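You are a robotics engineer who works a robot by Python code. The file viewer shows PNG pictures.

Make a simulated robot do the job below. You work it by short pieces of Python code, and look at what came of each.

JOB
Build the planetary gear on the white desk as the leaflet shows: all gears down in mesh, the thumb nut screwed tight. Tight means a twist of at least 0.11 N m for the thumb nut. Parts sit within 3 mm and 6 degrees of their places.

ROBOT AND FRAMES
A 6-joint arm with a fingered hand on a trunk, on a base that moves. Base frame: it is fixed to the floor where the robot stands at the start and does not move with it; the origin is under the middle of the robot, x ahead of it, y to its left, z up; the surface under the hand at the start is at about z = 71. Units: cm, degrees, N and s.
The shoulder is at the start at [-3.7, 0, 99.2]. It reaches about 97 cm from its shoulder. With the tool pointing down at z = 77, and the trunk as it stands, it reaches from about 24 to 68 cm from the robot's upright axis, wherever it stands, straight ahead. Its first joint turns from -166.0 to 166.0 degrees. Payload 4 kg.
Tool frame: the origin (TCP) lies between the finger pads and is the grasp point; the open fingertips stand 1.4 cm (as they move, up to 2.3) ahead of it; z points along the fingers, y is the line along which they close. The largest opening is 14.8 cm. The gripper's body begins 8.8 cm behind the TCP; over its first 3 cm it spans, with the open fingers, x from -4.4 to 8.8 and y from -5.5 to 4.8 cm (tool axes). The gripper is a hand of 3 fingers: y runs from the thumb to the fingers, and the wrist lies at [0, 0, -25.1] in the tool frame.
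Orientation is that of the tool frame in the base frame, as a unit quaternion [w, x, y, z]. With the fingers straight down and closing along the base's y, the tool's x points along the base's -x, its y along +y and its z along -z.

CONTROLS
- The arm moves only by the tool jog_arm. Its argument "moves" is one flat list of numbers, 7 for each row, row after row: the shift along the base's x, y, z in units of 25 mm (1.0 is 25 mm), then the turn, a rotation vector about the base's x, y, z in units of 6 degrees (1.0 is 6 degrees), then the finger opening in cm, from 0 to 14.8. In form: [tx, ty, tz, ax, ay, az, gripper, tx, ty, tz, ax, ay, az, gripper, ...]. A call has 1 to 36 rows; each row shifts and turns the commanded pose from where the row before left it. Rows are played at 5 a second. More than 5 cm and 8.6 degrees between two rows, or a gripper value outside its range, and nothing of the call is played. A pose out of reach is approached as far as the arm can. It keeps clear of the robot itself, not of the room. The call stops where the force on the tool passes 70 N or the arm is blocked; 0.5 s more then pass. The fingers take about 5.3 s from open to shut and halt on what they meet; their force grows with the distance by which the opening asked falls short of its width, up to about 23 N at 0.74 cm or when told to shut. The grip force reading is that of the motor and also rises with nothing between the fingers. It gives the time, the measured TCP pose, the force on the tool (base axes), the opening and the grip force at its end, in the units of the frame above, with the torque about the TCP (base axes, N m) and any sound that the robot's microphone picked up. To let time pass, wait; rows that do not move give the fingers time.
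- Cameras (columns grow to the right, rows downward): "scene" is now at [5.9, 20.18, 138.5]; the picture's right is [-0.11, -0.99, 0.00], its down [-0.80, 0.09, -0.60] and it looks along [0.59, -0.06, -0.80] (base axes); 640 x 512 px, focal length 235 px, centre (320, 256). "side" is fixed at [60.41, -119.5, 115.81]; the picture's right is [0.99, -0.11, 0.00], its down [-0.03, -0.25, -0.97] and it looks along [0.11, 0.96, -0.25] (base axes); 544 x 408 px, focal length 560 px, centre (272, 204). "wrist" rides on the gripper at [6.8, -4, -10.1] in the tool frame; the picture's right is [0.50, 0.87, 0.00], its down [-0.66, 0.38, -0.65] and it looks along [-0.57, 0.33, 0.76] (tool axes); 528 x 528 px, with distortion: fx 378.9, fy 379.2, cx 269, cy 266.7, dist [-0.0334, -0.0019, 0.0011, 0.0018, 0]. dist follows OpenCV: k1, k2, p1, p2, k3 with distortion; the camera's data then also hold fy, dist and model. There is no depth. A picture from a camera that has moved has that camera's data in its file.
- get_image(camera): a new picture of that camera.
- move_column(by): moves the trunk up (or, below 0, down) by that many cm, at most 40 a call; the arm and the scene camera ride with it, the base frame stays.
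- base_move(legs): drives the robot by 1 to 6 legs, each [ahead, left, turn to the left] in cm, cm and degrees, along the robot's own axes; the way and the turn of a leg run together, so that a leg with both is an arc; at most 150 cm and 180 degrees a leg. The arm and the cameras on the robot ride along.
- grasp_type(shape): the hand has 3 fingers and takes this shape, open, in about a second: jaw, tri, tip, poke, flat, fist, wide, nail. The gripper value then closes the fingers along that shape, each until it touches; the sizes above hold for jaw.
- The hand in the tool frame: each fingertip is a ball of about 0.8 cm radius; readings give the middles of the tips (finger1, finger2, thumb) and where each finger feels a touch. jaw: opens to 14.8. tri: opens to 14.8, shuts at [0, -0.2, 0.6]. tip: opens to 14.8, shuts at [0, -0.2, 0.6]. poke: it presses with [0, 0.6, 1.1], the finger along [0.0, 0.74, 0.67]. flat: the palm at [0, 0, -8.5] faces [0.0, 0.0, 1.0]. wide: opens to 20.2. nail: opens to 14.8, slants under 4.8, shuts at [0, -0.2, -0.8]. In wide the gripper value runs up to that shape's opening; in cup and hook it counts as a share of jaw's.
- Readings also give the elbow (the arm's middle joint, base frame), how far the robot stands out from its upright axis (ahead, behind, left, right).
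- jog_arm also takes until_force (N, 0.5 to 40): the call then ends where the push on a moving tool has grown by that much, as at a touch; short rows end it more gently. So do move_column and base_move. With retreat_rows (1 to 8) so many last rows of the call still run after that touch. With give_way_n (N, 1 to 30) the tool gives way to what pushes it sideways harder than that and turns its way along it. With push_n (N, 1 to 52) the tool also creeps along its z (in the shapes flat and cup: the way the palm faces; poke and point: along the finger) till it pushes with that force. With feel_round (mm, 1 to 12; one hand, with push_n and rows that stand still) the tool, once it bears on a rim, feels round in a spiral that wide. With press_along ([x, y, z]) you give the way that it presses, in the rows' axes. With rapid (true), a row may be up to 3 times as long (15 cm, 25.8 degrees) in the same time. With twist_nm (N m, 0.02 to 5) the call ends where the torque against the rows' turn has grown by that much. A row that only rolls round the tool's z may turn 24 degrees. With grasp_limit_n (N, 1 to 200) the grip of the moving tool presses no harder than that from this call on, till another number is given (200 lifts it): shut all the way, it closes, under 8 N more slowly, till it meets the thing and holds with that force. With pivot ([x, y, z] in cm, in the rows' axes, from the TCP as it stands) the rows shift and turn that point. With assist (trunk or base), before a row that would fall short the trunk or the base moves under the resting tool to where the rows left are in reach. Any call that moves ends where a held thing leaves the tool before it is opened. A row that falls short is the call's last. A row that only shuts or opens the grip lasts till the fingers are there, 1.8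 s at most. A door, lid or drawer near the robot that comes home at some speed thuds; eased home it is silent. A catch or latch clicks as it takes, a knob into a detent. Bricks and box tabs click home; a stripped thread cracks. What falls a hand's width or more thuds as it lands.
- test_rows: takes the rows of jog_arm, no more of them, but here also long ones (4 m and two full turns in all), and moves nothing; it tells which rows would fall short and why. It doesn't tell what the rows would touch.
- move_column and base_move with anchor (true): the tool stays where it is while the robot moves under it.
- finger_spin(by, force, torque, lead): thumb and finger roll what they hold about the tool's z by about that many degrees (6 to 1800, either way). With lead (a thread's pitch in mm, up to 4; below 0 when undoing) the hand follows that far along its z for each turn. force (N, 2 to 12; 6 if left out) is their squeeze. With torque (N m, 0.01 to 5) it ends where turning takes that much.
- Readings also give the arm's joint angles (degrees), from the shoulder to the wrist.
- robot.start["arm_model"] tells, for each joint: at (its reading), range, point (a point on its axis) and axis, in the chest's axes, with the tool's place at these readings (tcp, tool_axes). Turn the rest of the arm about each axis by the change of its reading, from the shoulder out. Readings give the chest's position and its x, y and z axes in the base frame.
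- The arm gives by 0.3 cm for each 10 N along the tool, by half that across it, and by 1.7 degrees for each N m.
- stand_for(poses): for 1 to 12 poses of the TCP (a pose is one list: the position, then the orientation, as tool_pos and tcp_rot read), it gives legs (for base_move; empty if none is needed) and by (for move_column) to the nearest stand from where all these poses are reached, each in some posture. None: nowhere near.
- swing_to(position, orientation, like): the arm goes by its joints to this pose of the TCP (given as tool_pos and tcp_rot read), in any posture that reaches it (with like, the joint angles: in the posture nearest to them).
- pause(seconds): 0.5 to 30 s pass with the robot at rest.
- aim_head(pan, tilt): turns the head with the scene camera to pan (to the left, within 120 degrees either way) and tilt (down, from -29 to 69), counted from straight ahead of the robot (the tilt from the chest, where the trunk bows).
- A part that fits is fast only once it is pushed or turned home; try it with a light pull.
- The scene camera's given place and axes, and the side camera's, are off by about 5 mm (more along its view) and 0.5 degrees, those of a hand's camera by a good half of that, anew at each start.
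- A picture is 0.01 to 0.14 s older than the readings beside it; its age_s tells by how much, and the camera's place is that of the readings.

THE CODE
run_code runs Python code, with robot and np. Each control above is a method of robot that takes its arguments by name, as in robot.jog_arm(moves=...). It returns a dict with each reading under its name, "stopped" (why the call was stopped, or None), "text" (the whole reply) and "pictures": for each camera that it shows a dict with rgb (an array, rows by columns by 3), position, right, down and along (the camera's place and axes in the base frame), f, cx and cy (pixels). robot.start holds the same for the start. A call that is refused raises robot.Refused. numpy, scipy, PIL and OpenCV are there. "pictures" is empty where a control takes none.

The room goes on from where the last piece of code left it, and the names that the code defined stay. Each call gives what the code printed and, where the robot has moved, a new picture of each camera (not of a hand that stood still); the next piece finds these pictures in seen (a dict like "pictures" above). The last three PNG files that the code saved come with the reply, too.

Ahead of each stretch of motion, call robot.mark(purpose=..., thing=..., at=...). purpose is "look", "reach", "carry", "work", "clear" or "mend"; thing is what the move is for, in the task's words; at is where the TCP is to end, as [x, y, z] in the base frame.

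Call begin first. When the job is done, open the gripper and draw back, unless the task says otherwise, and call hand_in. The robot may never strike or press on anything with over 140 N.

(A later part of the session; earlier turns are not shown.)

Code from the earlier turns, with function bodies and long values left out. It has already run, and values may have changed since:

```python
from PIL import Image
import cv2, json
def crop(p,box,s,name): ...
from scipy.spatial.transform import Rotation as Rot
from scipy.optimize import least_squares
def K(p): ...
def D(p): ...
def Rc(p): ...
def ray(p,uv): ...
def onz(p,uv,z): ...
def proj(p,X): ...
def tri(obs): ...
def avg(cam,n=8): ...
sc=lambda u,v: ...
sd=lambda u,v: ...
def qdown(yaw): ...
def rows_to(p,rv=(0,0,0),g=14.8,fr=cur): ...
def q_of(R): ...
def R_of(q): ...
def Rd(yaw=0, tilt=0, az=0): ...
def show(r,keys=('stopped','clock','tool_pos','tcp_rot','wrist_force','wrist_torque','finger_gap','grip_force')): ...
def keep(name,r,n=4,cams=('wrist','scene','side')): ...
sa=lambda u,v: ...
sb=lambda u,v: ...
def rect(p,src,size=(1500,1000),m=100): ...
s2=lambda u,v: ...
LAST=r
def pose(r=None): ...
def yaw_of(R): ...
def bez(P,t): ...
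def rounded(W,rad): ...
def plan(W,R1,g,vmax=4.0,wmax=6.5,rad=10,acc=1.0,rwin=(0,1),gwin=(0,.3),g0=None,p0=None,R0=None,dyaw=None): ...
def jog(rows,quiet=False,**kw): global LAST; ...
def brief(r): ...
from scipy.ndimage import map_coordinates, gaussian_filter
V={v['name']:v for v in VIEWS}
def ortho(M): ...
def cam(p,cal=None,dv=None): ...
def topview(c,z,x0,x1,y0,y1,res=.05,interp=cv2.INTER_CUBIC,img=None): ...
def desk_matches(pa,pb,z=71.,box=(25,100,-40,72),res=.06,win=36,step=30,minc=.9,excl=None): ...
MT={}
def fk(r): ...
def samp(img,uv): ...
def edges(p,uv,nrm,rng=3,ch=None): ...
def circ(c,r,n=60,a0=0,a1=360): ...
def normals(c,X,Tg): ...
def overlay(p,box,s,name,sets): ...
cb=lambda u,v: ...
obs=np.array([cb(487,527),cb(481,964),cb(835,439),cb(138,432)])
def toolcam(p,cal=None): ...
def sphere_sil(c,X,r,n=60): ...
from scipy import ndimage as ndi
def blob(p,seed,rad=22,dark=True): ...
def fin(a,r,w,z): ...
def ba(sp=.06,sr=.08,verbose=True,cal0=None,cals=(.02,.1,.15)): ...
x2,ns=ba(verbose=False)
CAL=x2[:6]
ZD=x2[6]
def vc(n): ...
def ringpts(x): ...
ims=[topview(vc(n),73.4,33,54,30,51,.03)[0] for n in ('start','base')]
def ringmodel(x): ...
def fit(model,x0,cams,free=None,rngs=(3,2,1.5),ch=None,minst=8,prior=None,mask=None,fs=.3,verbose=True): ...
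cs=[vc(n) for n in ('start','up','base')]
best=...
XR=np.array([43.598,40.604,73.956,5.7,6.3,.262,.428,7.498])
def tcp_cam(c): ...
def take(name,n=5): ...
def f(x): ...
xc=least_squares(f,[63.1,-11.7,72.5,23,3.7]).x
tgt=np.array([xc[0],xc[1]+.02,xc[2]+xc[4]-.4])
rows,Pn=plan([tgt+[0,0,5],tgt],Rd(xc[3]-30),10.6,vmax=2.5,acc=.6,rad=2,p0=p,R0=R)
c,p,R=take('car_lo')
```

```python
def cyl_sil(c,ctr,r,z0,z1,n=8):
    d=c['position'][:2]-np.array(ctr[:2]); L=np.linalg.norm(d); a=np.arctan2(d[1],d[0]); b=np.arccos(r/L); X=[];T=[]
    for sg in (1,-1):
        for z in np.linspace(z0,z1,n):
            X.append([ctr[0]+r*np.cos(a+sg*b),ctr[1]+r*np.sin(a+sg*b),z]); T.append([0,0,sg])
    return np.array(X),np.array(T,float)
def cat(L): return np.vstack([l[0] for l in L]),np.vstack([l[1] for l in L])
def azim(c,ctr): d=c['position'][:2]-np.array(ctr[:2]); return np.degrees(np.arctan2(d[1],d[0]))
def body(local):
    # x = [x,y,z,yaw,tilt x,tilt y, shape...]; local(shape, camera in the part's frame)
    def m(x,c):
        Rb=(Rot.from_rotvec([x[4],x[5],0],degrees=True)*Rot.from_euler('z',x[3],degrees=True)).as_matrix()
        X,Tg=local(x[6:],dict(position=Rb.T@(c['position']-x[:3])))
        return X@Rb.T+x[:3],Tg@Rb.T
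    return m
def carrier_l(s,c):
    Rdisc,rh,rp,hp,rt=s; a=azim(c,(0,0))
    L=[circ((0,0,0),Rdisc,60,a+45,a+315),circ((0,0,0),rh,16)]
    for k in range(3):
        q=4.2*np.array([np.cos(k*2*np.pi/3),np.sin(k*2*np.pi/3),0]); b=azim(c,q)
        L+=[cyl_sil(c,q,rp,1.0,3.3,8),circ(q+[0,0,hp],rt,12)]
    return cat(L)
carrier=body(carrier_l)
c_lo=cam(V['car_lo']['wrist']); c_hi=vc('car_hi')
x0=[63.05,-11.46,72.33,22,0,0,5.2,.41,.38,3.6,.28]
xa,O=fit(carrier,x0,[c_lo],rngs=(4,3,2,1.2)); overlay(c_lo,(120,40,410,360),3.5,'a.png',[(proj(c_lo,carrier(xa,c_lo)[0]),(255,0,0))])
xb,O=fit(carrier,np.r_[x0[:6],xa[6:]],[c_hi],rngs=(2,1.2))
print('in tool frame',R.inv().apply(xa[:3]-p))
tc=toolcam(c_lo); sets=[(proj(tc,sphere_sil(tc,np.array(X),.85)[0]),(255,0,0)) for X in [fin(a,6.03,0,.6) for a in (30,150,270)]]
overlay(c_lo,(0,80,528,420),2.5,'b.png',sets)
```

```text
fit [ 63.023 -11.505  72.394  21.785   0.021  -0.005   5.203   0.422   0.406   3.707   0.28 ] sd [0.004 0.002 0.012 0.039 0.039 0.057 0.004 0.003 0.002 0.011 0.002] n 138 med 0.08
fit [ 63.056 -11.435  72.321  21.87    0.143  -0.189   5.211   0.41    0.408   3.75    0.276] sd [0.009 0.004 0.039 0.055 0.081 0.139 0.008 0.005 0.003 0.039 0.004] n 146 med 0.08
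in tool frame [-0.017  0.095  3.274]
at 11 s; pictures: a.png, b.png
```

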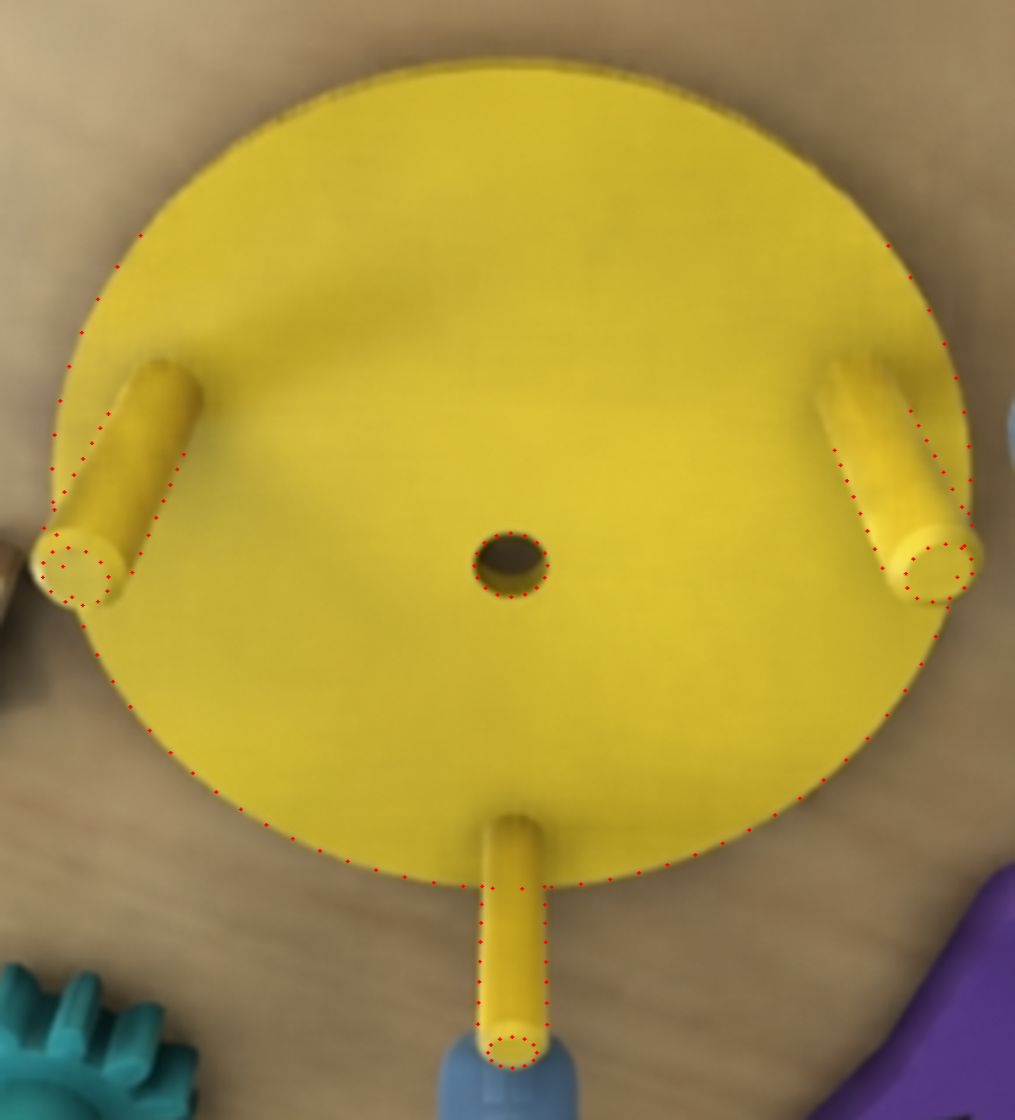

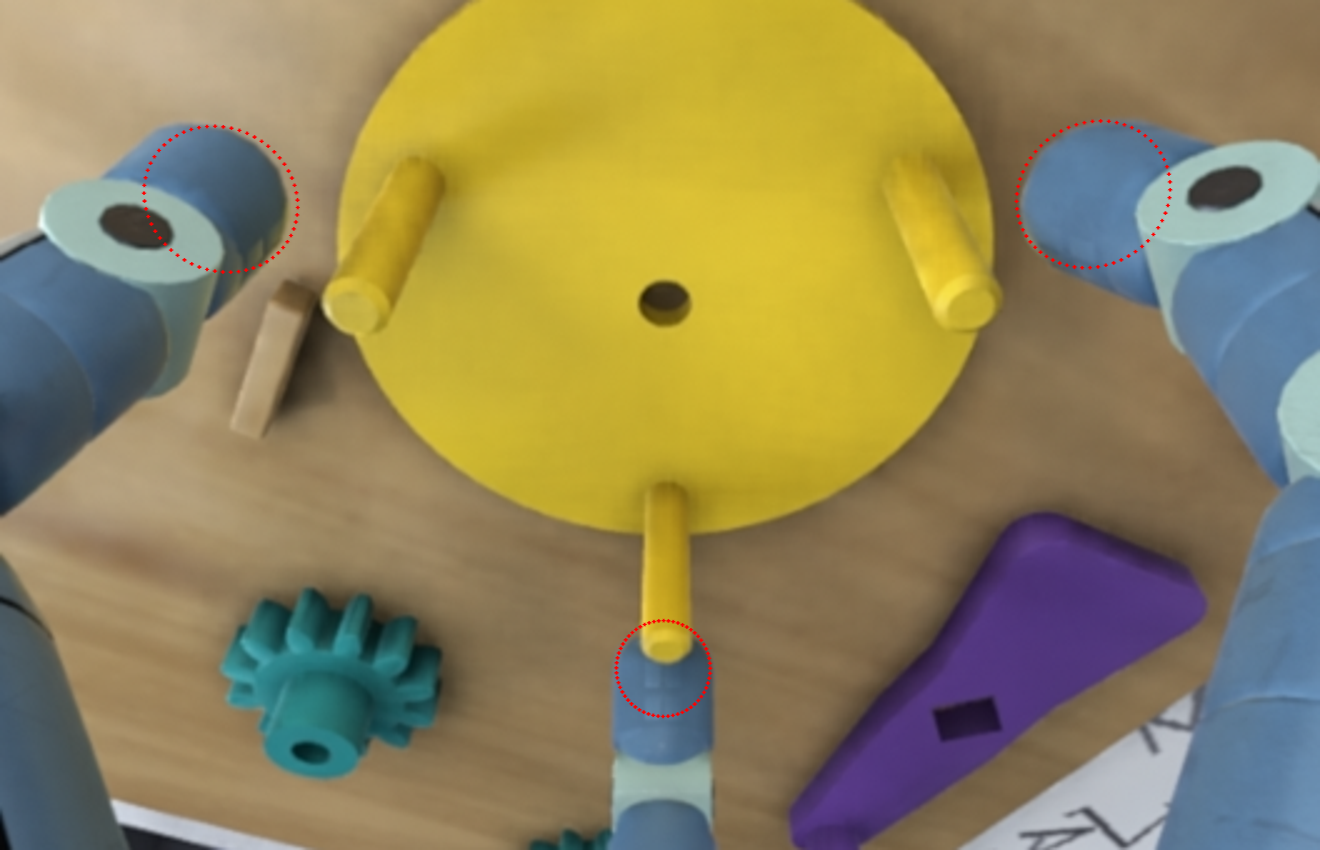

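```python
SC=[5.203,.422,.406,3.707,.28]
r=jog([[0,.08/2.5,0,0,0,0,8.6]]+[[0,0,0,0,0,0,8.6]]*2,grasp_limit_n=10)
c,p,R=take('car_grip')
xa,O=fit(carrier,np.r_[xa[:6],SC],[c],free=range(6),rngs=(4,2,1.2)); print('in tool frame',R.inv().apply(xa[:3]-p))
```

```text
clock: 12.8 | tool_pos: [63.12, -11.61, 75.57] | tcp_rot: [-0.001, 0.071, 0.997, -0.002] | wrist_force: [-0.1, -1.7, -0.5] | mean force: [-0.4, -0.11, 0.08] | wrist_torque: [-0.02, 0.0, -0.01] | finger_gap: 8.83 | grip_force: 8.1 | fingertips: [[4.35, 2.5, 0.61], [-4.38, 2.52, 0.64], [0.0, -5.36, 0.63]] | touch: [[3.99, 2.1, 0.59], [-3.9, 2.08, 0.71], [0.01, -4.86, 0.62]] | joint angles: [6.4, 53.0, 0.0, 99.7, 1.3, 21.7, -97.7] | joints allow a turn about the tool's z of: [270.0, -70.0]
car_grip tcp by cam [ 63.116 -11.504  75.614] yaw -8.15 z axis [-0.003 -0.002 -1.   ]
fit [ 63.135 -11.62   72.402  21.018  -0.731  -0.462   5.203   0.422   0.406   3.707   0.28 ] sd [0.008 0.003 0.01  0.087 0.075 0.083] n 87 med 0.17
in tool frame [-0.043 -0.104  3.212]
at 13 s; pictures: scene, wrist, side
```

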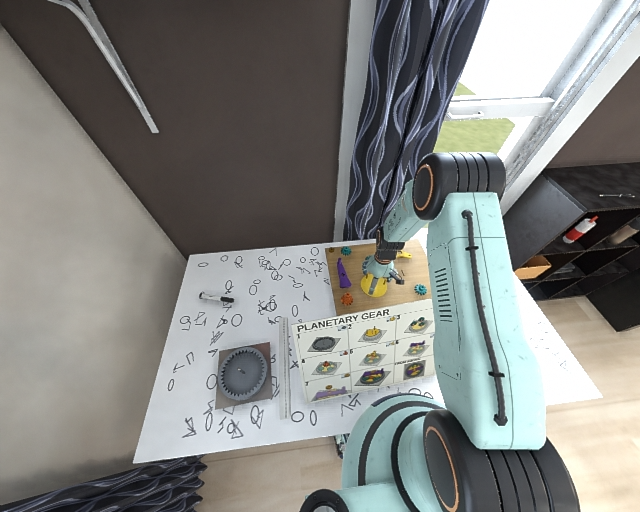

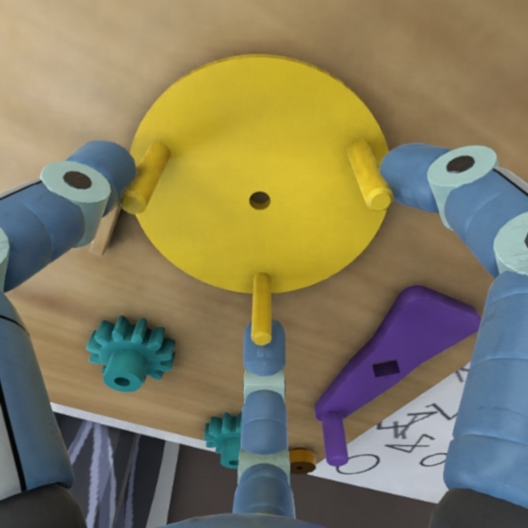

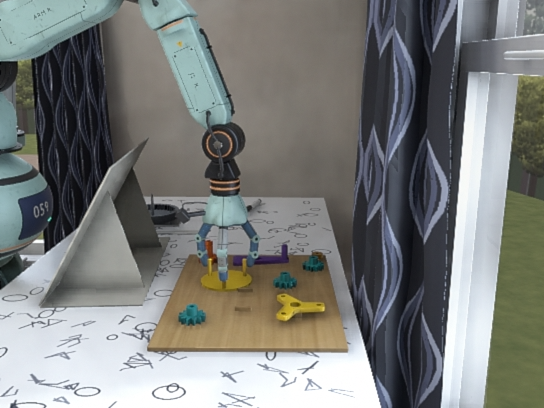

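```python
robot.mark(purpose='carry',thing='yellow carrier with three pins',at=[43.6,40.6,75.8])
G=8.6
rows,Pn=plan([(63.1,-11.5,87),(63.5,37,87.5),(43.6,40.7,87),(43.6,40.7,83.6)],Rd(-33.6),G,vmax=4,acc=.6,rad=[6,18,4],p0=p,R0=R,rwin=(.1,.9))
print(len(rows),robot.test_rows(moves=list(rows.ravel()))['text'])
r=jog(rows); c,p,R=take('car_over')
xa,O=fit(carrier,np.r_[p+R.apply([-.04,-.1,3.21]),yaw_of(R)+29.3,0,0,SC],[c],free=range(6),rngs=(5,4,3,2,1.2)); print('in tool frame',R.inv().apply(xa[:3]-p))
overlay(c,(0,0,528,400),2.5,'a.png',[(proj(c,carrier(xa,c)[0]),(255,0,0)),(proj(c,ringmodel(XR)[0]),(0,255,0))])
```

```text
26 every row is in reach
fingertips at the last pose, as now bent (base frame): [[41.2, 45.2, 82.9], [48.5, 40.4, 82.9], [40.5, 36.2, 82.9]]
clock: 18.4 | tool_pos: [43.38, 40.59, 83.42] | tcp_rot: [-0.002, 0.287, 0.958, 0.0] | wrist_force: [-0.2, 0.8, -0.9] | wrist_torque: [-0.02, -0.01, -0.01] | finger_gap: 8.83 | grip_force: 7.4 | fingertips: [[4.35, 2.5, 0.61], [-4.4, 2.4, 0.56], [0.0, -5.36, 0.63]] | touch: [[3.99, 2.15, 0.61], [-3.91, 2.1, 0.68], [0.01, -4.81, 0.57]] | joint angles: [-61.1, 44.5, 0.0, 106.5, -10.8, 26.6, 5.8] | joints allow a turn about the tool's z of: [160.0, -180.0]
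car_over tcp by cam [43.447 40.648 83.435] yaw -33.21 z axis [-0.003  0.001 -1.   ]
fit [43.405 40.474 80.236 -2.873  0.45   0.06   5.203  0.422  0.406  3.707  0.28 ] sd [0.004 0.002 0.005 0.051 0.048 0.046] n 119 med 0.16
in tool frame [-0.07  -0.166  3.199]
at 18 s; pictures: scene, wrist, side, a.png
```

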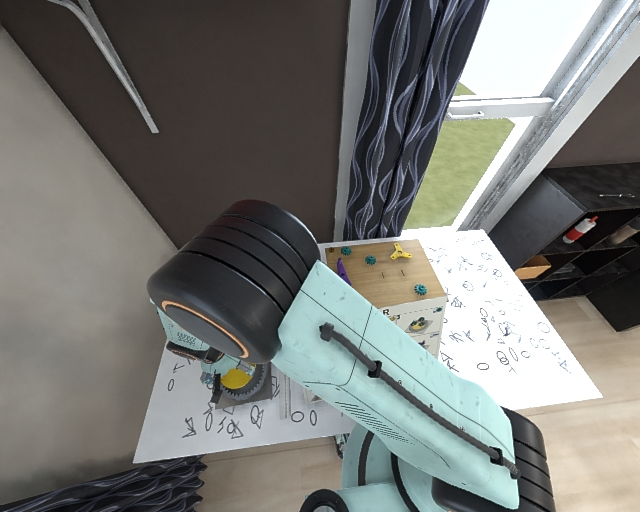

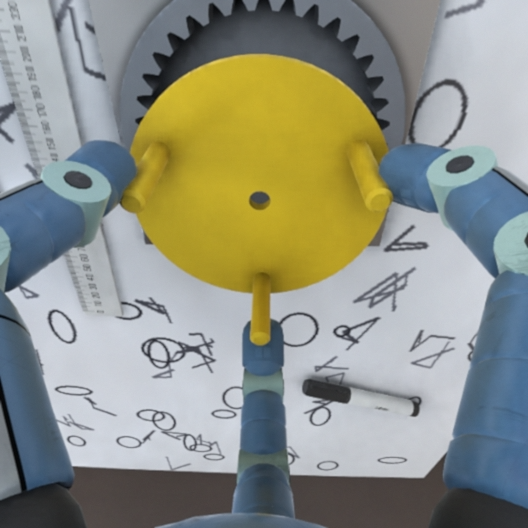

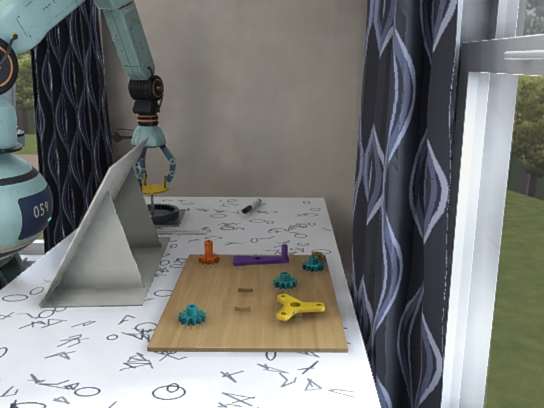

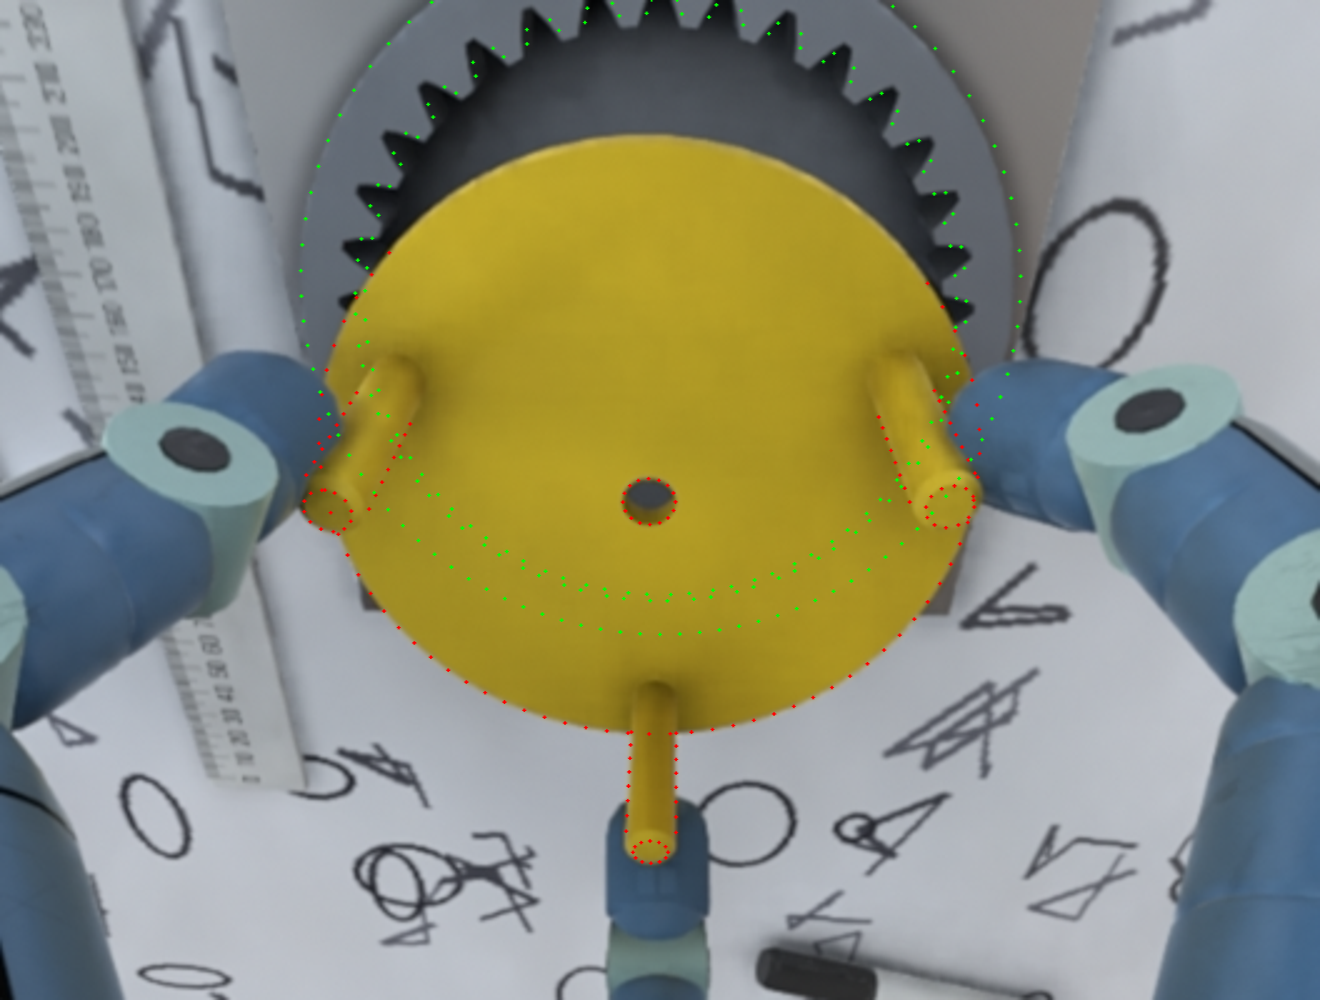

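```python
def hsv(c):
    if '_h' not in c: c['_h']=cv2.cvtColor(cv2.GaussianBlur(c['rgb'],(0,0),.7),cv2.COLOR_RGB2HSV).astype(int)
    return c['_h']
def colmask(c,col):
    H,S,Vv=np.moveaxis(hsv(c),2,0)
    return dict(blue=(H>98)&(H<116)&(S>85)&(Vv>50),mint=(H>70)&(H<98)&(S>28)&(S<100)&(Vv>95),yellow=(H>18)&(H<34)&(S>150),teal=(H>80)&(H<=98)&(S>120),
                orange=(H<17)&(S>160),purple=(H>122)&(H<150)&(S>100),sat=(S>85)&(Vv>45))[col]
def near(c,cols,uv,rad):
    m=np.zeros(c['rgb'].shape[:2],bool)
    for col in cols: m|=ndi.binary_opening(colmask(c,col),iterations=2 if col=='mint' else 1)
    d=ndi.distance_transform_edt(~m)
    return map_coordinates(d,[uv[:,1],uv[:,0]],order=1,mode='nearest')<rad
nofing=lambda c,uv,X,x:~near(c,['blue','mint'],uv,3.5)
nosat=lambda c,uv,X,x:~near(c,['sat','mint'],uv,5)
def add_view(n,others=None):
    for a in (others or [k for k in V if k!=n and 'dv' in V[k]]):
        m=desk_matches(V[a]['wrist'],V[n]['wrist'],ZD)
        if len(m)>5: MT[a,n]=m[::max(1,len(m)//80)]
add_view('car_over'); x2,ns=ba(); CAL=x2[:6]; ZD=x2[6]; print(ns,x2[7:].reshape(-1,6))
cs=[vc(n) for n in ('start','up','base')]
XR,O=fit(ringmodel,XR,cs,free=[0,1,2,3,5,6,7])
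c=vc('car_over'); p,R=tcp_cam(c)
xr,O=fit(ringmodel,XR,[c],free=[0,1,2,3,5,6],mask=nosat)
xr2,O=fit(ringmodel,XR,[c],free=[0,1,3,5,6,7],mask=nosat)
xa,O=fit(carrier,np.r_[p+R.apply([-.07,-.16,3.2]),yaw_of(R)+31,0,0,SC],[c],free=range(6),rngs=(2.5,2,1.2,1),mask=nofing); print('in tool frame',R.inv().apply(xa[:3]-p))
overlay(c,(100,0,420,360),3.3,'a.png',[(proj(c,carrier(xa,c)[0]),(255,0,0)),(proj(c,ringmodel(xr)[0]),(0,255,0))])
```

```text
start up 245 rms [0.117 0.131]
start base 174 rms [0.037 0.04 ]
start car_hi 9 rms [0.089 0.027]
up base 133 rms [0.054 0.05 ]
base car_hi 49 rms [0.06  0.053]
start car_over 119 rms [0.045 0.042]
up car_over 124 rms [0.071 0.058]
base car_over 143 rms [0.064 0.07 ]
car_hi car_over 9 rms [0.079 0.02 ]
cal [ 0.196 -0.037 -0.074 -0.22  -0.011 -0.237 71.053] sd [0.02  0.091 0.128 0.046 0.059 0.07  0.136] cost 76.28738006768165
['base', 'car_hi', 'car_over', 'start', 'up'] [[ 0.022 -0.04  -0.023 -0.027  0.    -0.023]
 [ 0.025 -0.012  0.058  0.038 -0.074 -0.018]
 [ 0.003  0.05   0.072 -0.028 -0.002 -0.054]
 [-0.016 -0.049  0.026 -0.022  0.     0.004]
 [-0.034  0.052 -0.134  0.026  0.108  0.078]]
fit [43.517 40.551 73.969  5.717  6.3    0.262  0.428  7.499] sd [0.004 0.004 0.011 0.021 0.002 0.021 0.004] n 565 med 0.11
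fit [43.551 40.554 73.948  5.768  6.3    0.28   0.408  7.499] sd [0.004 0.004 0.011 0.031 0.003 0.021] n 79 med 0.07
fit [43.543 40.554 73.969  5.767  6.3    0.277  0.411  7.492] sd [0.003 0.004 0.031 0.002 0.021 0.004] n 79 med 0.08
fit [43.31  40.512 80.35  -2.872  0.393  0.047  5.203  0.422  0.406  3.707  0.28 ] sd [0.004 0.002 0.005 0.052 0.047 0.042] n 106 med 0.15
in tool frame [ 0.013 -0.218  3.158]
at 18 s; pictures: a.png
```

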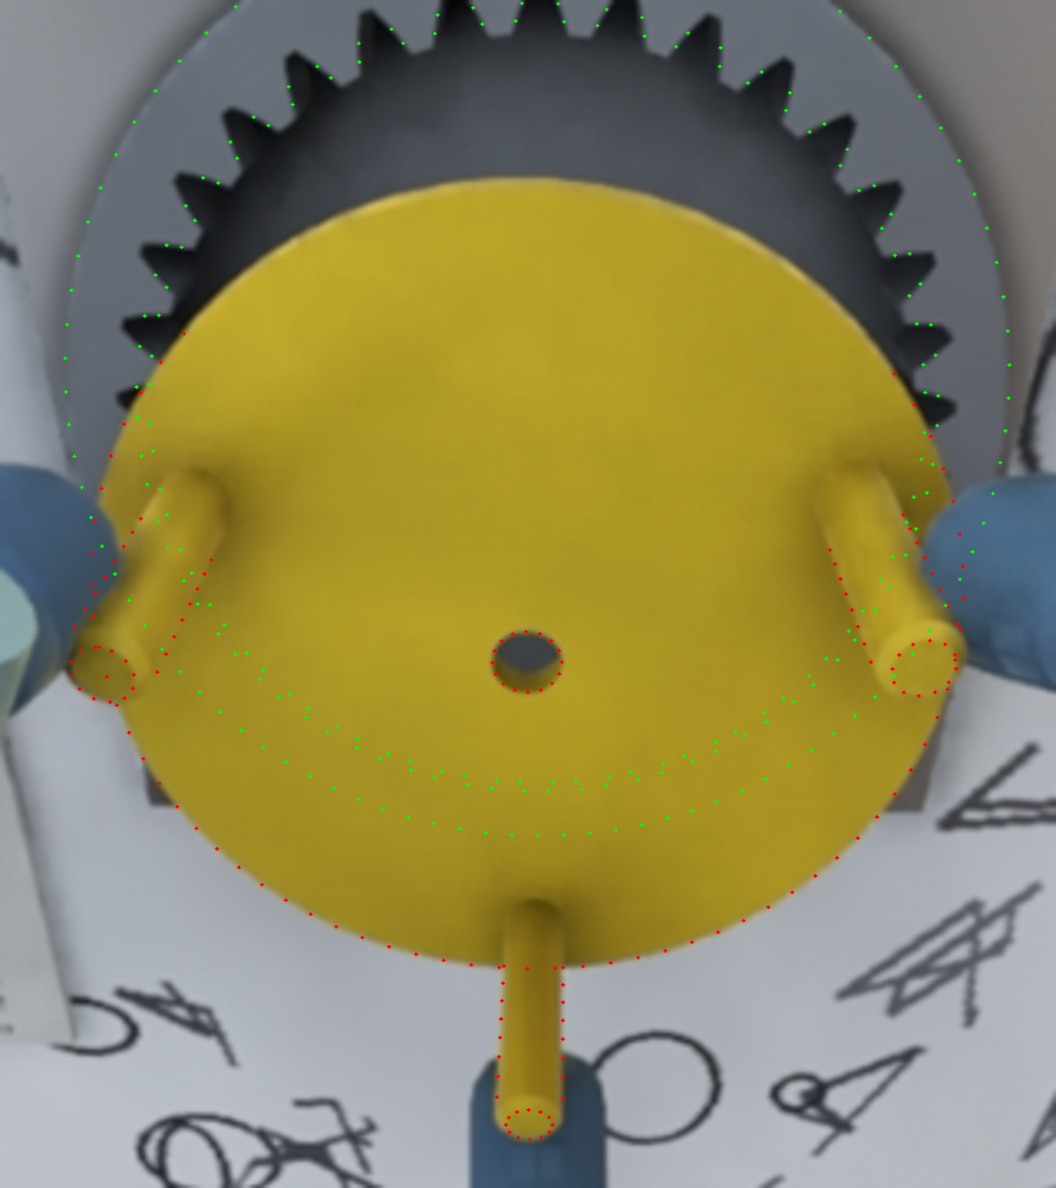

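```python
def score(model,x,c,mask=None,rng=1.0):
    import inspect
    X,Tg=(model(x,c) if len(inspect.signature(model).parameters)>1 else model(x))[:2]; uv,n=normals(c,X,Tg); e,sg=edges(c,uv,n,rng)
    d=((e-uv)*n).sum(1); ok=sg>8
    if mask is not None: ok&=mask(c,uv,X,x)
    return (np.exp(-d*d/.1)*ok).sum()
def mfit(model,x0,c,starts,**kw):
    res=[]
    for d in starts:
        x=np.array(x0,float); x[:len(d)]+=d
        try: x,O=fit(model,x,[c],verbose=False,**kw)
        except Exception as ex: continue
        res.append((score(model,x,c,kw.get('mask')),x))
    res.sort(key=lambda t:-t[0]); kw['rngs']=(1.0,)
    return fit(model,res[0][1],[c],**kw)[0]
xa=mfit(carrier,np.r_[xa[:4],0,0,SC],c,[(0,0,0,d) for d in (-2,-1.4,-.7,0)],free=range(6),rngs=(2,1.5,1.2),mask=nofing)
rel=R.inv().apply(xa[:3]-p); ryaw=xa[3]-yaw_of(R); print(rel,ryaw)
d=np.r_[np.array([43.543,40.554])-xa[:2],-.75]; print(d)
r=jog([np.r_[d*[.6,.6,.4]/2.5,0,0,0,G],np.r_[d*[.4,.4,.4]/2.5,0,0,0,G],np.r_[d*[0,0,.2]/2.5,0,0,0,G]])
c,p,R=take('car_over2')
XR[5:8]=[.278,.41,7.497]
xr,O=fit(ringmodel,XR,[c],free=[0,1,2,3],mask=nosat)
xa=mfit(carrier,np.r_[p+R.apply(rel),yaw_of(R)+ryaw,0,0,SC],c,[(0,0,0,d) for d in (-.5,0,.5)],free=range(6),rngs=(2,1.5,1.2),mask=nofing)
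print('offset ring - part',xr[:3]-xa[:3])
```

```text
fit [43.31  40.512 80.353 -2.932  0.404  0.08   5.203  0.422  0.406  3.707  0.28 ] sd [0.004 0.002 0.005 0.05  0.046 0.043] n 107 med 0.14
[ 0.013 -0.218  3.156] 30.330618286025135
[ 0.233  0.042 -0.75 ]
clock: 19.4 | tool_pos: [43.81, 40.71, 82.82] | tcp_rot: [-0.002, 0.287, 0.958, -0.001] | wrist_force: [0.1, -0.5, -1.0] | wrist_torque: [-0.01, -0.02, -0.01] | finger_gap: 8.83 | grip_force: 7.2 | fingertips: [[4.43, 2.42, 0.58], [-4.4, 2.4, 0.56], [0.0, -5.36, 0.63]] | touch: [[3.99, 1.97, 0.64], [-3.98, 2.06, 0.61], [0.0, -4.93, 0.64]] | joint angles: [-60.9, 45.6, 0.0, 105.8, -10.9, 26.3, 5.6] | joints allow a turn about the tool's z of: [160.0, -180.0]
car_over2 tcp by cam [43.702 40.818 82.74 ] yaw -33.33 z axis [-0.002  0.001 -1.   ]
fit [43.535 40.612 73.904  5.68   6.3    0.278  0.41   7.497] sd [0.004 0.004 0.011 0.03 ] n 72 med 0.07
fit [43.538 40.638 79.588 -2.468  0.462 -0.067  5.203  0.422  0.406  3.707  0.28 ] sd [0.004 0.002 0.005 0.043 0.045 0.037] n 116 med 0.16
offset ring - part [-0.003 -0.027 -5.685]
at 19 s; pictures: scene, wrist, side
```

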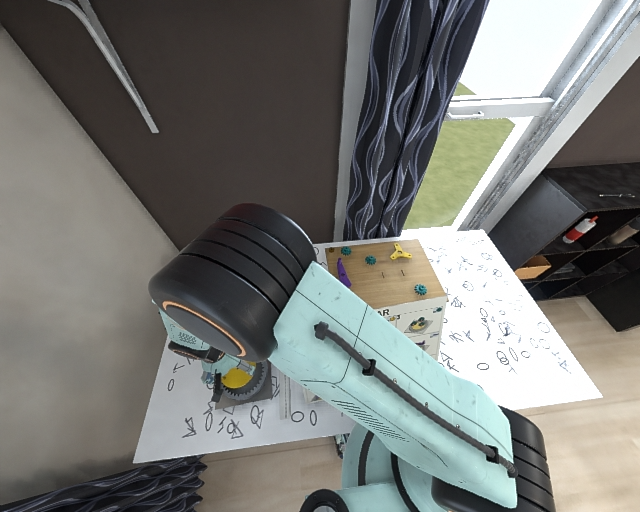

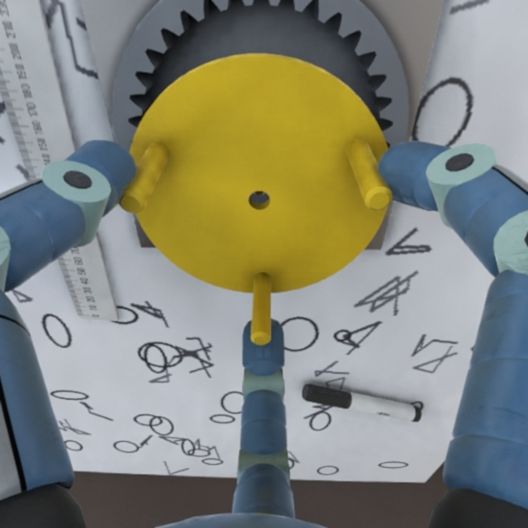

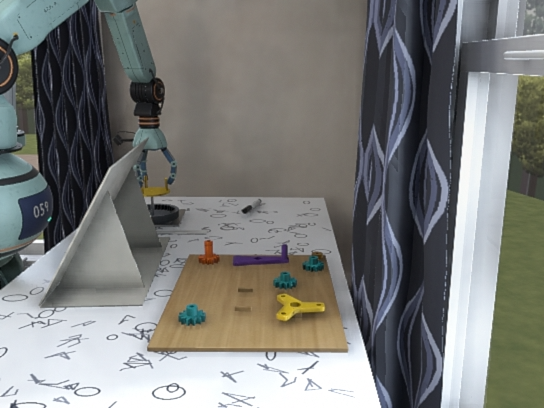

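```python
def dn(dz,n,g,dx=0,dy=0,dyaw=0): return [[dx/2.5/n,dy/2.5/n,-dz/2.5/n,0,0,dyaw/6/n,g]]*n
r=jog(dn(.25,1,G,dy=-.02)+dn(1.25,5,G)+dn(5,10,G,dyaw=-1.3)+dn(1.0,5,G),until_force=4)
c,p,R=take('car_in')
xr,O=fit(ringmodel,XR,[c],free=[0,1,2,3],mask=nosat)
xa=mfit(carrier,np.r_[p+R.apply(rel),yaw_of(R)+ryaw,0,0,SC],c,[(0,0,z,d) for d in (-1,0,1) for z in (0,.15)],free=range(6),rngs=(3,2,1.5,1.2),mask=nofing)
print('offset ring - part',xr[:3]-xa[:3])
overlay(c,(60,0,470,400),3,'a.png',[(proj(c,carrier(xa,c)[0]),(255,0,0)),(proj(c,ringmodel(xr)[0]),(0,255,0))])
```

```text
clock: 24.1 | tool_pos: [43.65, 40.77, 75.89] | tcp_rot: [-0.001, 0.299, 0.954, 0.001] | wrist_force: [0.1, -0.6, 0.6] | wrist_torque: [0.0, -0.04, -0.03] | finger_gap: 8.8 | grip_force: 7.4 | fingertips: [[4.43, 2.42, 0.58], [-4.3, 2.47, 0.61], [-0.04, -5.41, 0.48]] | touch: [[4.04, 1.98, 0.56], [-3.92, 2.11, 0.53], [0.04, -4.89, 0.5]] | joint angles: [-60.2, 54.7, 0.0, 102.6, -13.8, 20.4, 9.6] | joints allow a turn about the tool's z of: [160.0, -180.0] | stopped in row 21: the force on the tool changed by as much as was asked; the commanded pose now lies on the row's line, as far along as the tool got
car_in tcp by cam [43.748 40.768 75.81 ] yaw -34.73 z axis [-0.003  0.001 -1.   ]
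fit [43.613 40.575 73.872  5.751  6.3    0.278  0.41   7.497] sd [0.002 0.002 0.004 0.013] n 159 med 0.19
fit [43.556 40.554 72.7   -3.672  0.001 -0.051  5.203  0.422  0.406  3.707  0.28 ] sd [0.004 0.002 0.005 0.054 0.045 0.042] n 99 med 0.16
offset ring - part [0.057 0.021 1.172]
at 24 s; pictures: scene, wrist, side, a.png
```

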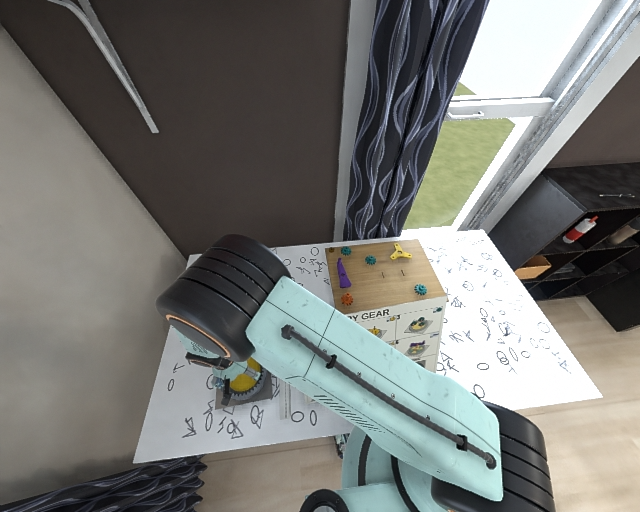

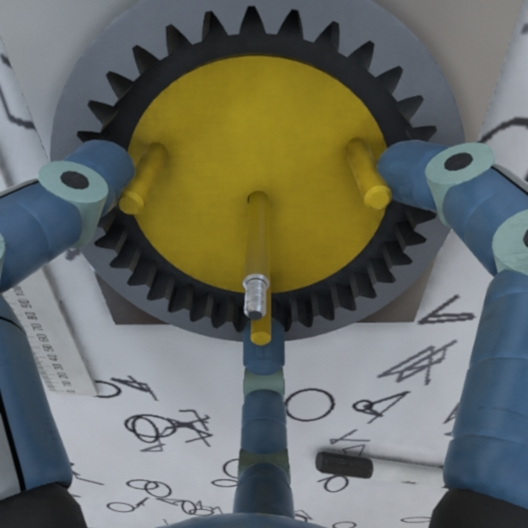

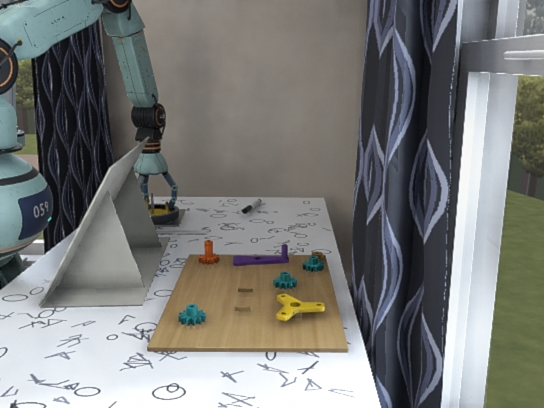

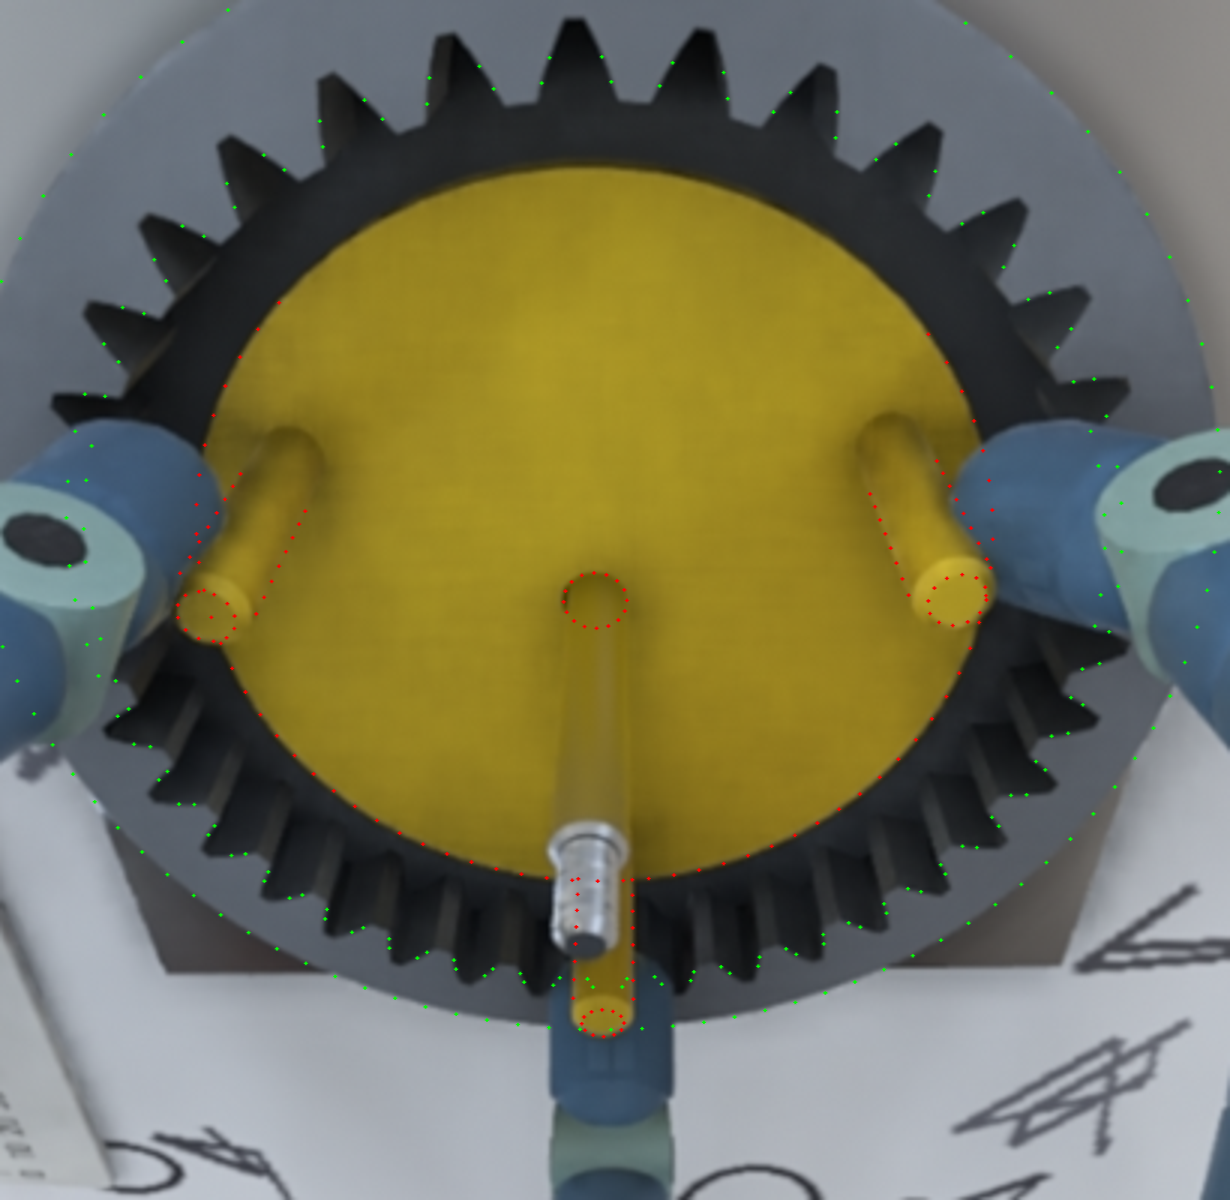

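```python
c_lo=cam(V['car_lo']['wrist']); c_hi=vc('car_hi')
a=overlay(c_lo,(80,305,190,400),6,None,[]); b=overlay(c_hi,(125,190,213,266),7.5,None,[])
Image.fromarray(np.hstack([a,b])).save('a.png')
def ring_l(s,c):
    h1,h2,Ro,rt=s; X=[];Tg=[]
    for k in range(36):
        a=np.radians(10*k); er=np.array([np.cos(a),np.sin(a),0]); et=np.array([-er[1],er[0],0])
        for sg in (1,-1):
            for rr,hw in ((6.2,h1),(6.5,h2)):
                X.append(er*rr+sg*et*hw); Tg.append(sg*(er-sg*et*.42))
        a+=np.radians(5); er=np.array([np.cos(a),np.sin(a),0]); X.append(er*rt); Tg.append([er[1],-er[0],0])
    return cat([(np.array(X),np.array(Tg)),circ((0,0,0),Ro,120)])
ring=body(ring_l)
SR=[.32,.2,7.5,6.0]
def ringmask(c,uv,X,x): return nosat(c,uv,X,x)
xr,O=fit(ring,np.r_[xr[:4],0,0,SR],[c],free=[0,1,2,3,4,5,6,7,9],mask=ringmask)
xr0,O=fit(ring,np.r_[xr[:4],0,0,xr[6:]],[c],free=[0,1,2,3,6,7,9],mask=ringmask)
e,n,ok=O[0]
overlay(c,(40,0,480,360),3,'b.png',[(proj(c,ring(xr0,c)[0])[ok],(0,255,0))])
```

```text
fit [43.643 40.572 73.833  5.748  0.024  0.093  0.335  0.21   7.5    6.08 ] sd [0.003 0.002 0.004 0.013 0.029 0.03  0.002 0.002 0.003] n 200 med 0.12
fit [43.646 40.571 73.827  5.746  0.     0.     0.335  0.211  7.5    6.081] sd [0.003 0.001 0.004 0.012 0.002 0.002 0.003] n 199 med 0.10
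at 24 s; pictures: a.png, b.png
```

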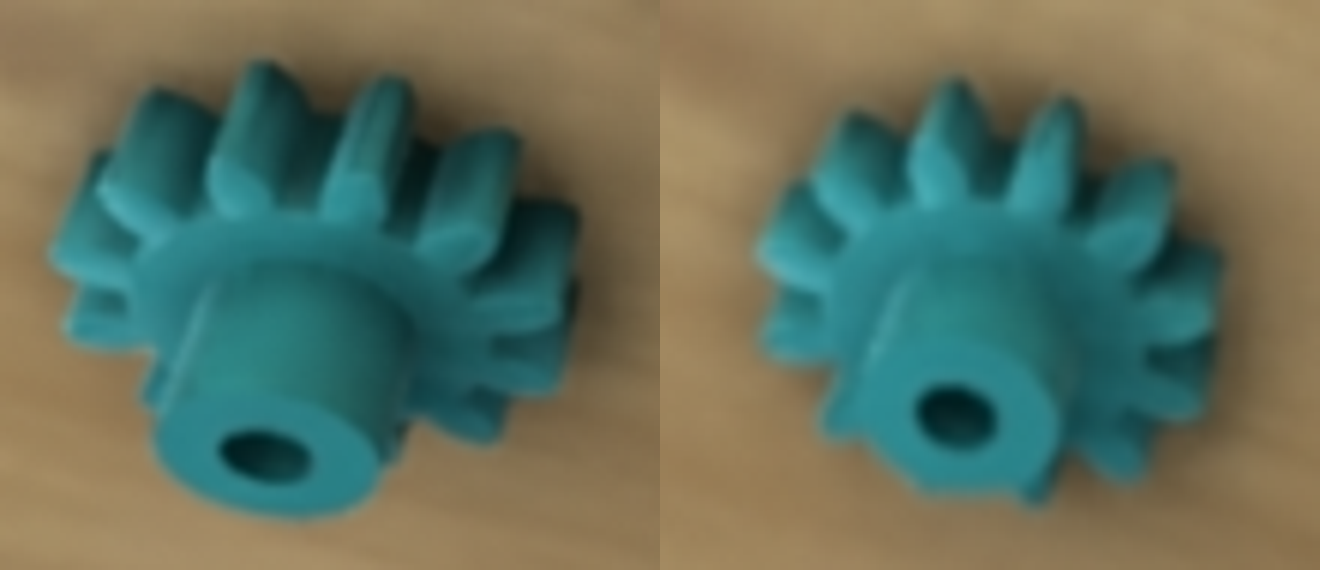

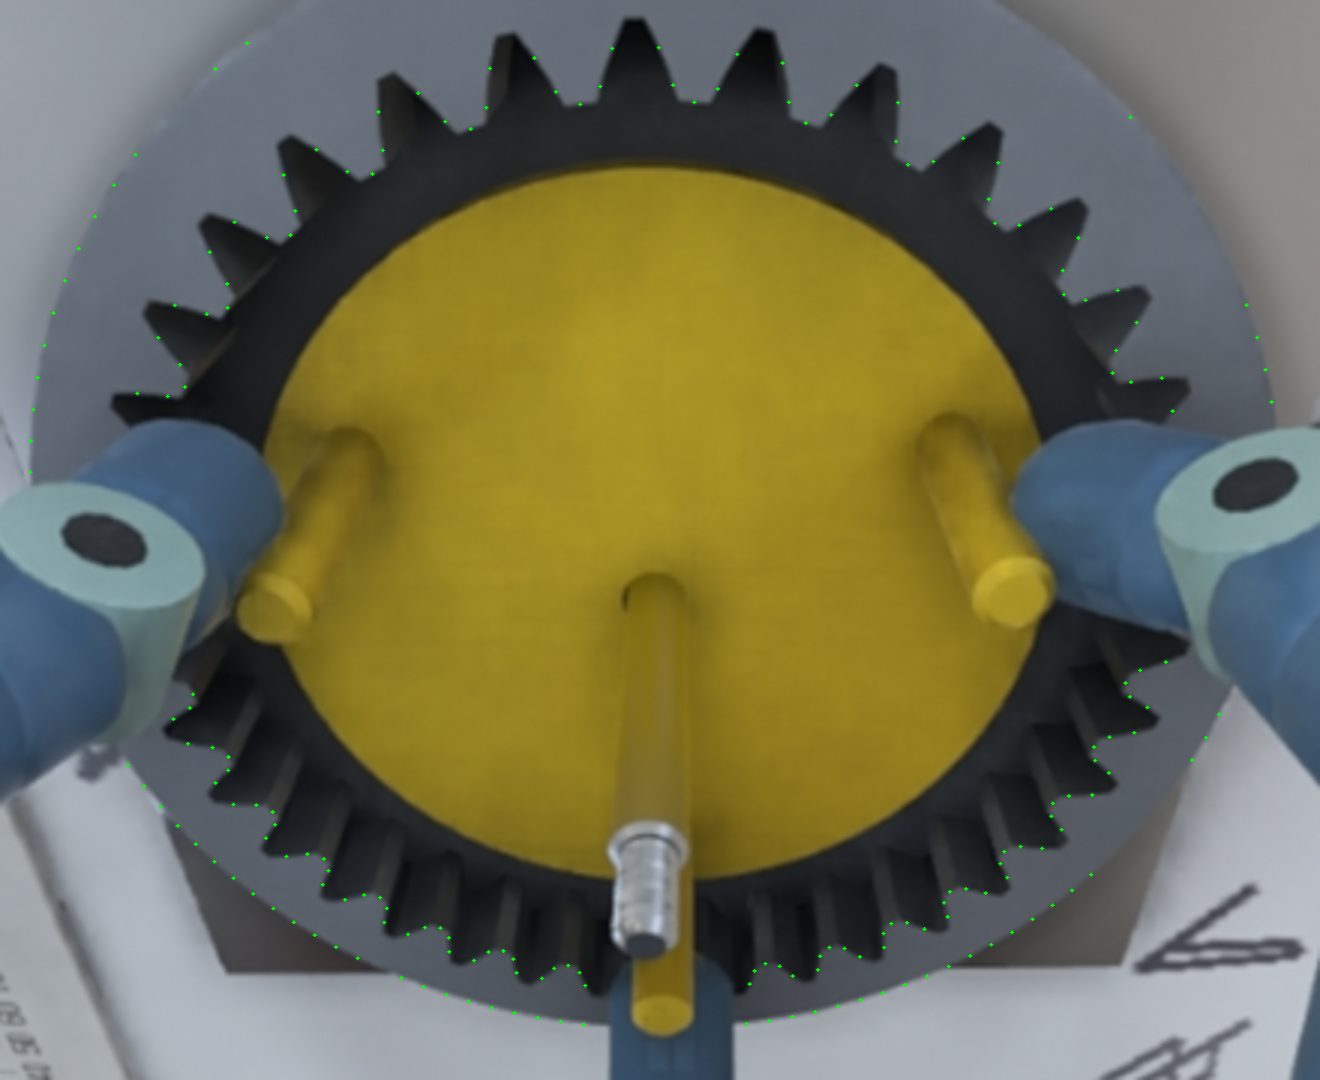

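```python
add_view('car_over2',['start','base','car_over']); add_view('car_in',['start','base','car_over']); add_view('car_lo',['base','car_hi'])
x2,ns=ba(); CAL=x2[:6]; ZD=x2[6]; print(ns); print(x2[7:].reshape(-1,6))
SR=list(xr0[6:])
for ns_ in (['start','up','base'],['car_over'],['car_over2'],['car_in']):
    fit(ring,np.r_[43.55,40.55,73.96,5.7,0,0,SR],[vc(n) for n in ns_],free=[0,1,3,6,7,8,9]+([2] if len(ns_)>1 else []),mask=ringmask,rngs=(3,2,1.2))
XRa,O=fit(ring,np.r_[43.55,40.55,73.96,5.7,0,0,SR],[vc(n) for n in ('start','base','car_over','car_over2','car_in')],free=[0,1,2,3,6,7,8,9],mask=ringmask,rngs=(3,2,1.2))
def carrier_l(s,c):
    Rdisc,rh,rp,hp,rt=s; a=azim(c,(0,0))
    L=[circ((0,0,0),Rdisc,80),circ((0,0,0),rh,16)]
    for k in range(3):
        q=4.2*np.array([np.cos(k*2*np.pi/3),np.sin(k*2*np.pi/3),0]); b=azim(c,q)
        L+=[cyl_sil(c,q,rp,1.0,3.5,8),circ(q+[0,0,hp-.13],rp,14,b+70,b+290)]
    return cat(L)
carrier=body(carrier_l)
c_lo=vc('car_lo'); xl,O=fit(carrier,np.r_[63,-11.5,72.4,21.8,0,0,SC],[c_lo],free=[0,1,2,3,6,7,8,9],rngs=(4,3,2,1.2,1))
c=vc('car_in')
xa=mfit(carrier,np.r_[XRa[:2],72.7,-4,0,0,xl[6:]],c,[(0,0,z,d) for d in (-.7,0,.7) for z in (0,.1)],free=range(4),rngs=(3,2,1.5,1.2),mask=nofing)
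overlay(c,(100,30,420,360),3.5,'a.png',[(proj(c,carrier(xa,c)[0]),(255,0,0))])
overlay(c_lo,(100,30,420,360),3.5,'b.png',[(proj(c_lo,carrier(xl,c_lo)[0]),(255,0,0))])
```

```text
start up 245 rms [0.117 0.132]
start base 174 rms [0.036 0.04 ]
start car_hi 9 rms [0.089 0.025]
up base 133 rms [0.055 0.05 ]
base car_hi 49 rms [0.059 0.051]
start car_over 119 rms [0.044 0.042]
up car_over 124 rms [0.071 0.058]
base car_over 143 rms [0.063 0.071]
car_hi car_over 9 rms [0.076 0.021]
start car_over2 121 rms [0.043 0.045]
base car_over2 142 rms [0.046 0.065]
car_over car_over2 131 rms [0.049 0.053]
start car_in 78 rms [0.046 0.042]
base car_in 82 rms [0.058 0.05 ]
car_over car_in 82 rms [0.073 0.042]
base car_lo 8 rms [0.04  0.037]
car_hi car_lo 8 rms [0.043 0.022]
cal [ 0.196 -0.037 -0.073 -0.228 -0.011 -0.209 71.006] sd [0.02  0.088 0.12  0.034 0.048 0.056 0.128] cost 112.77857729087381
['base', 'car_hi', 'car_in', 'car_lo', 'car_over', 'car_over2', 'start', 'up']
[[ 0.029 -0.032 -0.035 -0.004 -0.016 -0.032]
 [ 0.039 -0.033  0.058  0.034 -0.081 -0.046]
 [-0.044  0.012  0.053 -0.038  0.051 -0.029]
 [-0.006 -0.001 -0.006  0.002 -0.018  0.019]
 [ 0.007  0.071  0.045 -0.006 -0.015 -0.059]
 [ 0.039 -0.031  0.023 -0.018  0.049  0.068]
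 [-0.023 -0.044  0.01   0.004 -0.008 -0.004]
 [-0.04   0.058 -0.148  0.049  0.101  0.071]]
fit [43.531 40.574 73.918  5.734  0.     0.     0.308  0.176  7.504  6.052] sd [0.004 0.004 0.021 0.003 0.003 0.003 0.004 0.01 ] n 722 med 0.12
fit [43.539 40.581 73.96   5.778  0.     0.     0.315  0.184  7.484  6.038] sd [0.003 0.003 0.027 0.003 0.003 0.004 0.004] n 98 med 0.07
fit [43.539 40.582 73.96   5.76   0.     0.     0.315  0.185  7.479  6.037] sd [0.003 0.003 0.026 0.003 0.003 0.004 0.004] n 92 med 0.10
fit [43.533 40.577 73.96   5.747  0.     0.     0.316  0.186  7.446  6.036] sd [0.002 0.001 0.012 0.002 0.002 0.003 0.002] n 197 med 0.12
fit [43.546 40.576 73.933  5.744  0.     0.     0.317  0.188  7.483  6.045] sd [0.002 0.001 0.004 0.01  0.002 0.002 0.002 0.002] n 825 med 0.15
fit [ 62.933 -11.545  72.434  21.861   0.      0.      5.203   0.422   0.406   3.715   0.28 ] sd [0.003 0.002 0.007 0.039 0.003 0.003 0.002 0.007] n 164 med 0.11
fit [43.497 40.551 72.74  -3.638  0.     0.     5.203  0.422  0.406  3.715  0.28 ] sd [0.002 0.002 0.004 0.054] n 113 med 0.13
at 24 s; pictures: a.png, b.png
```

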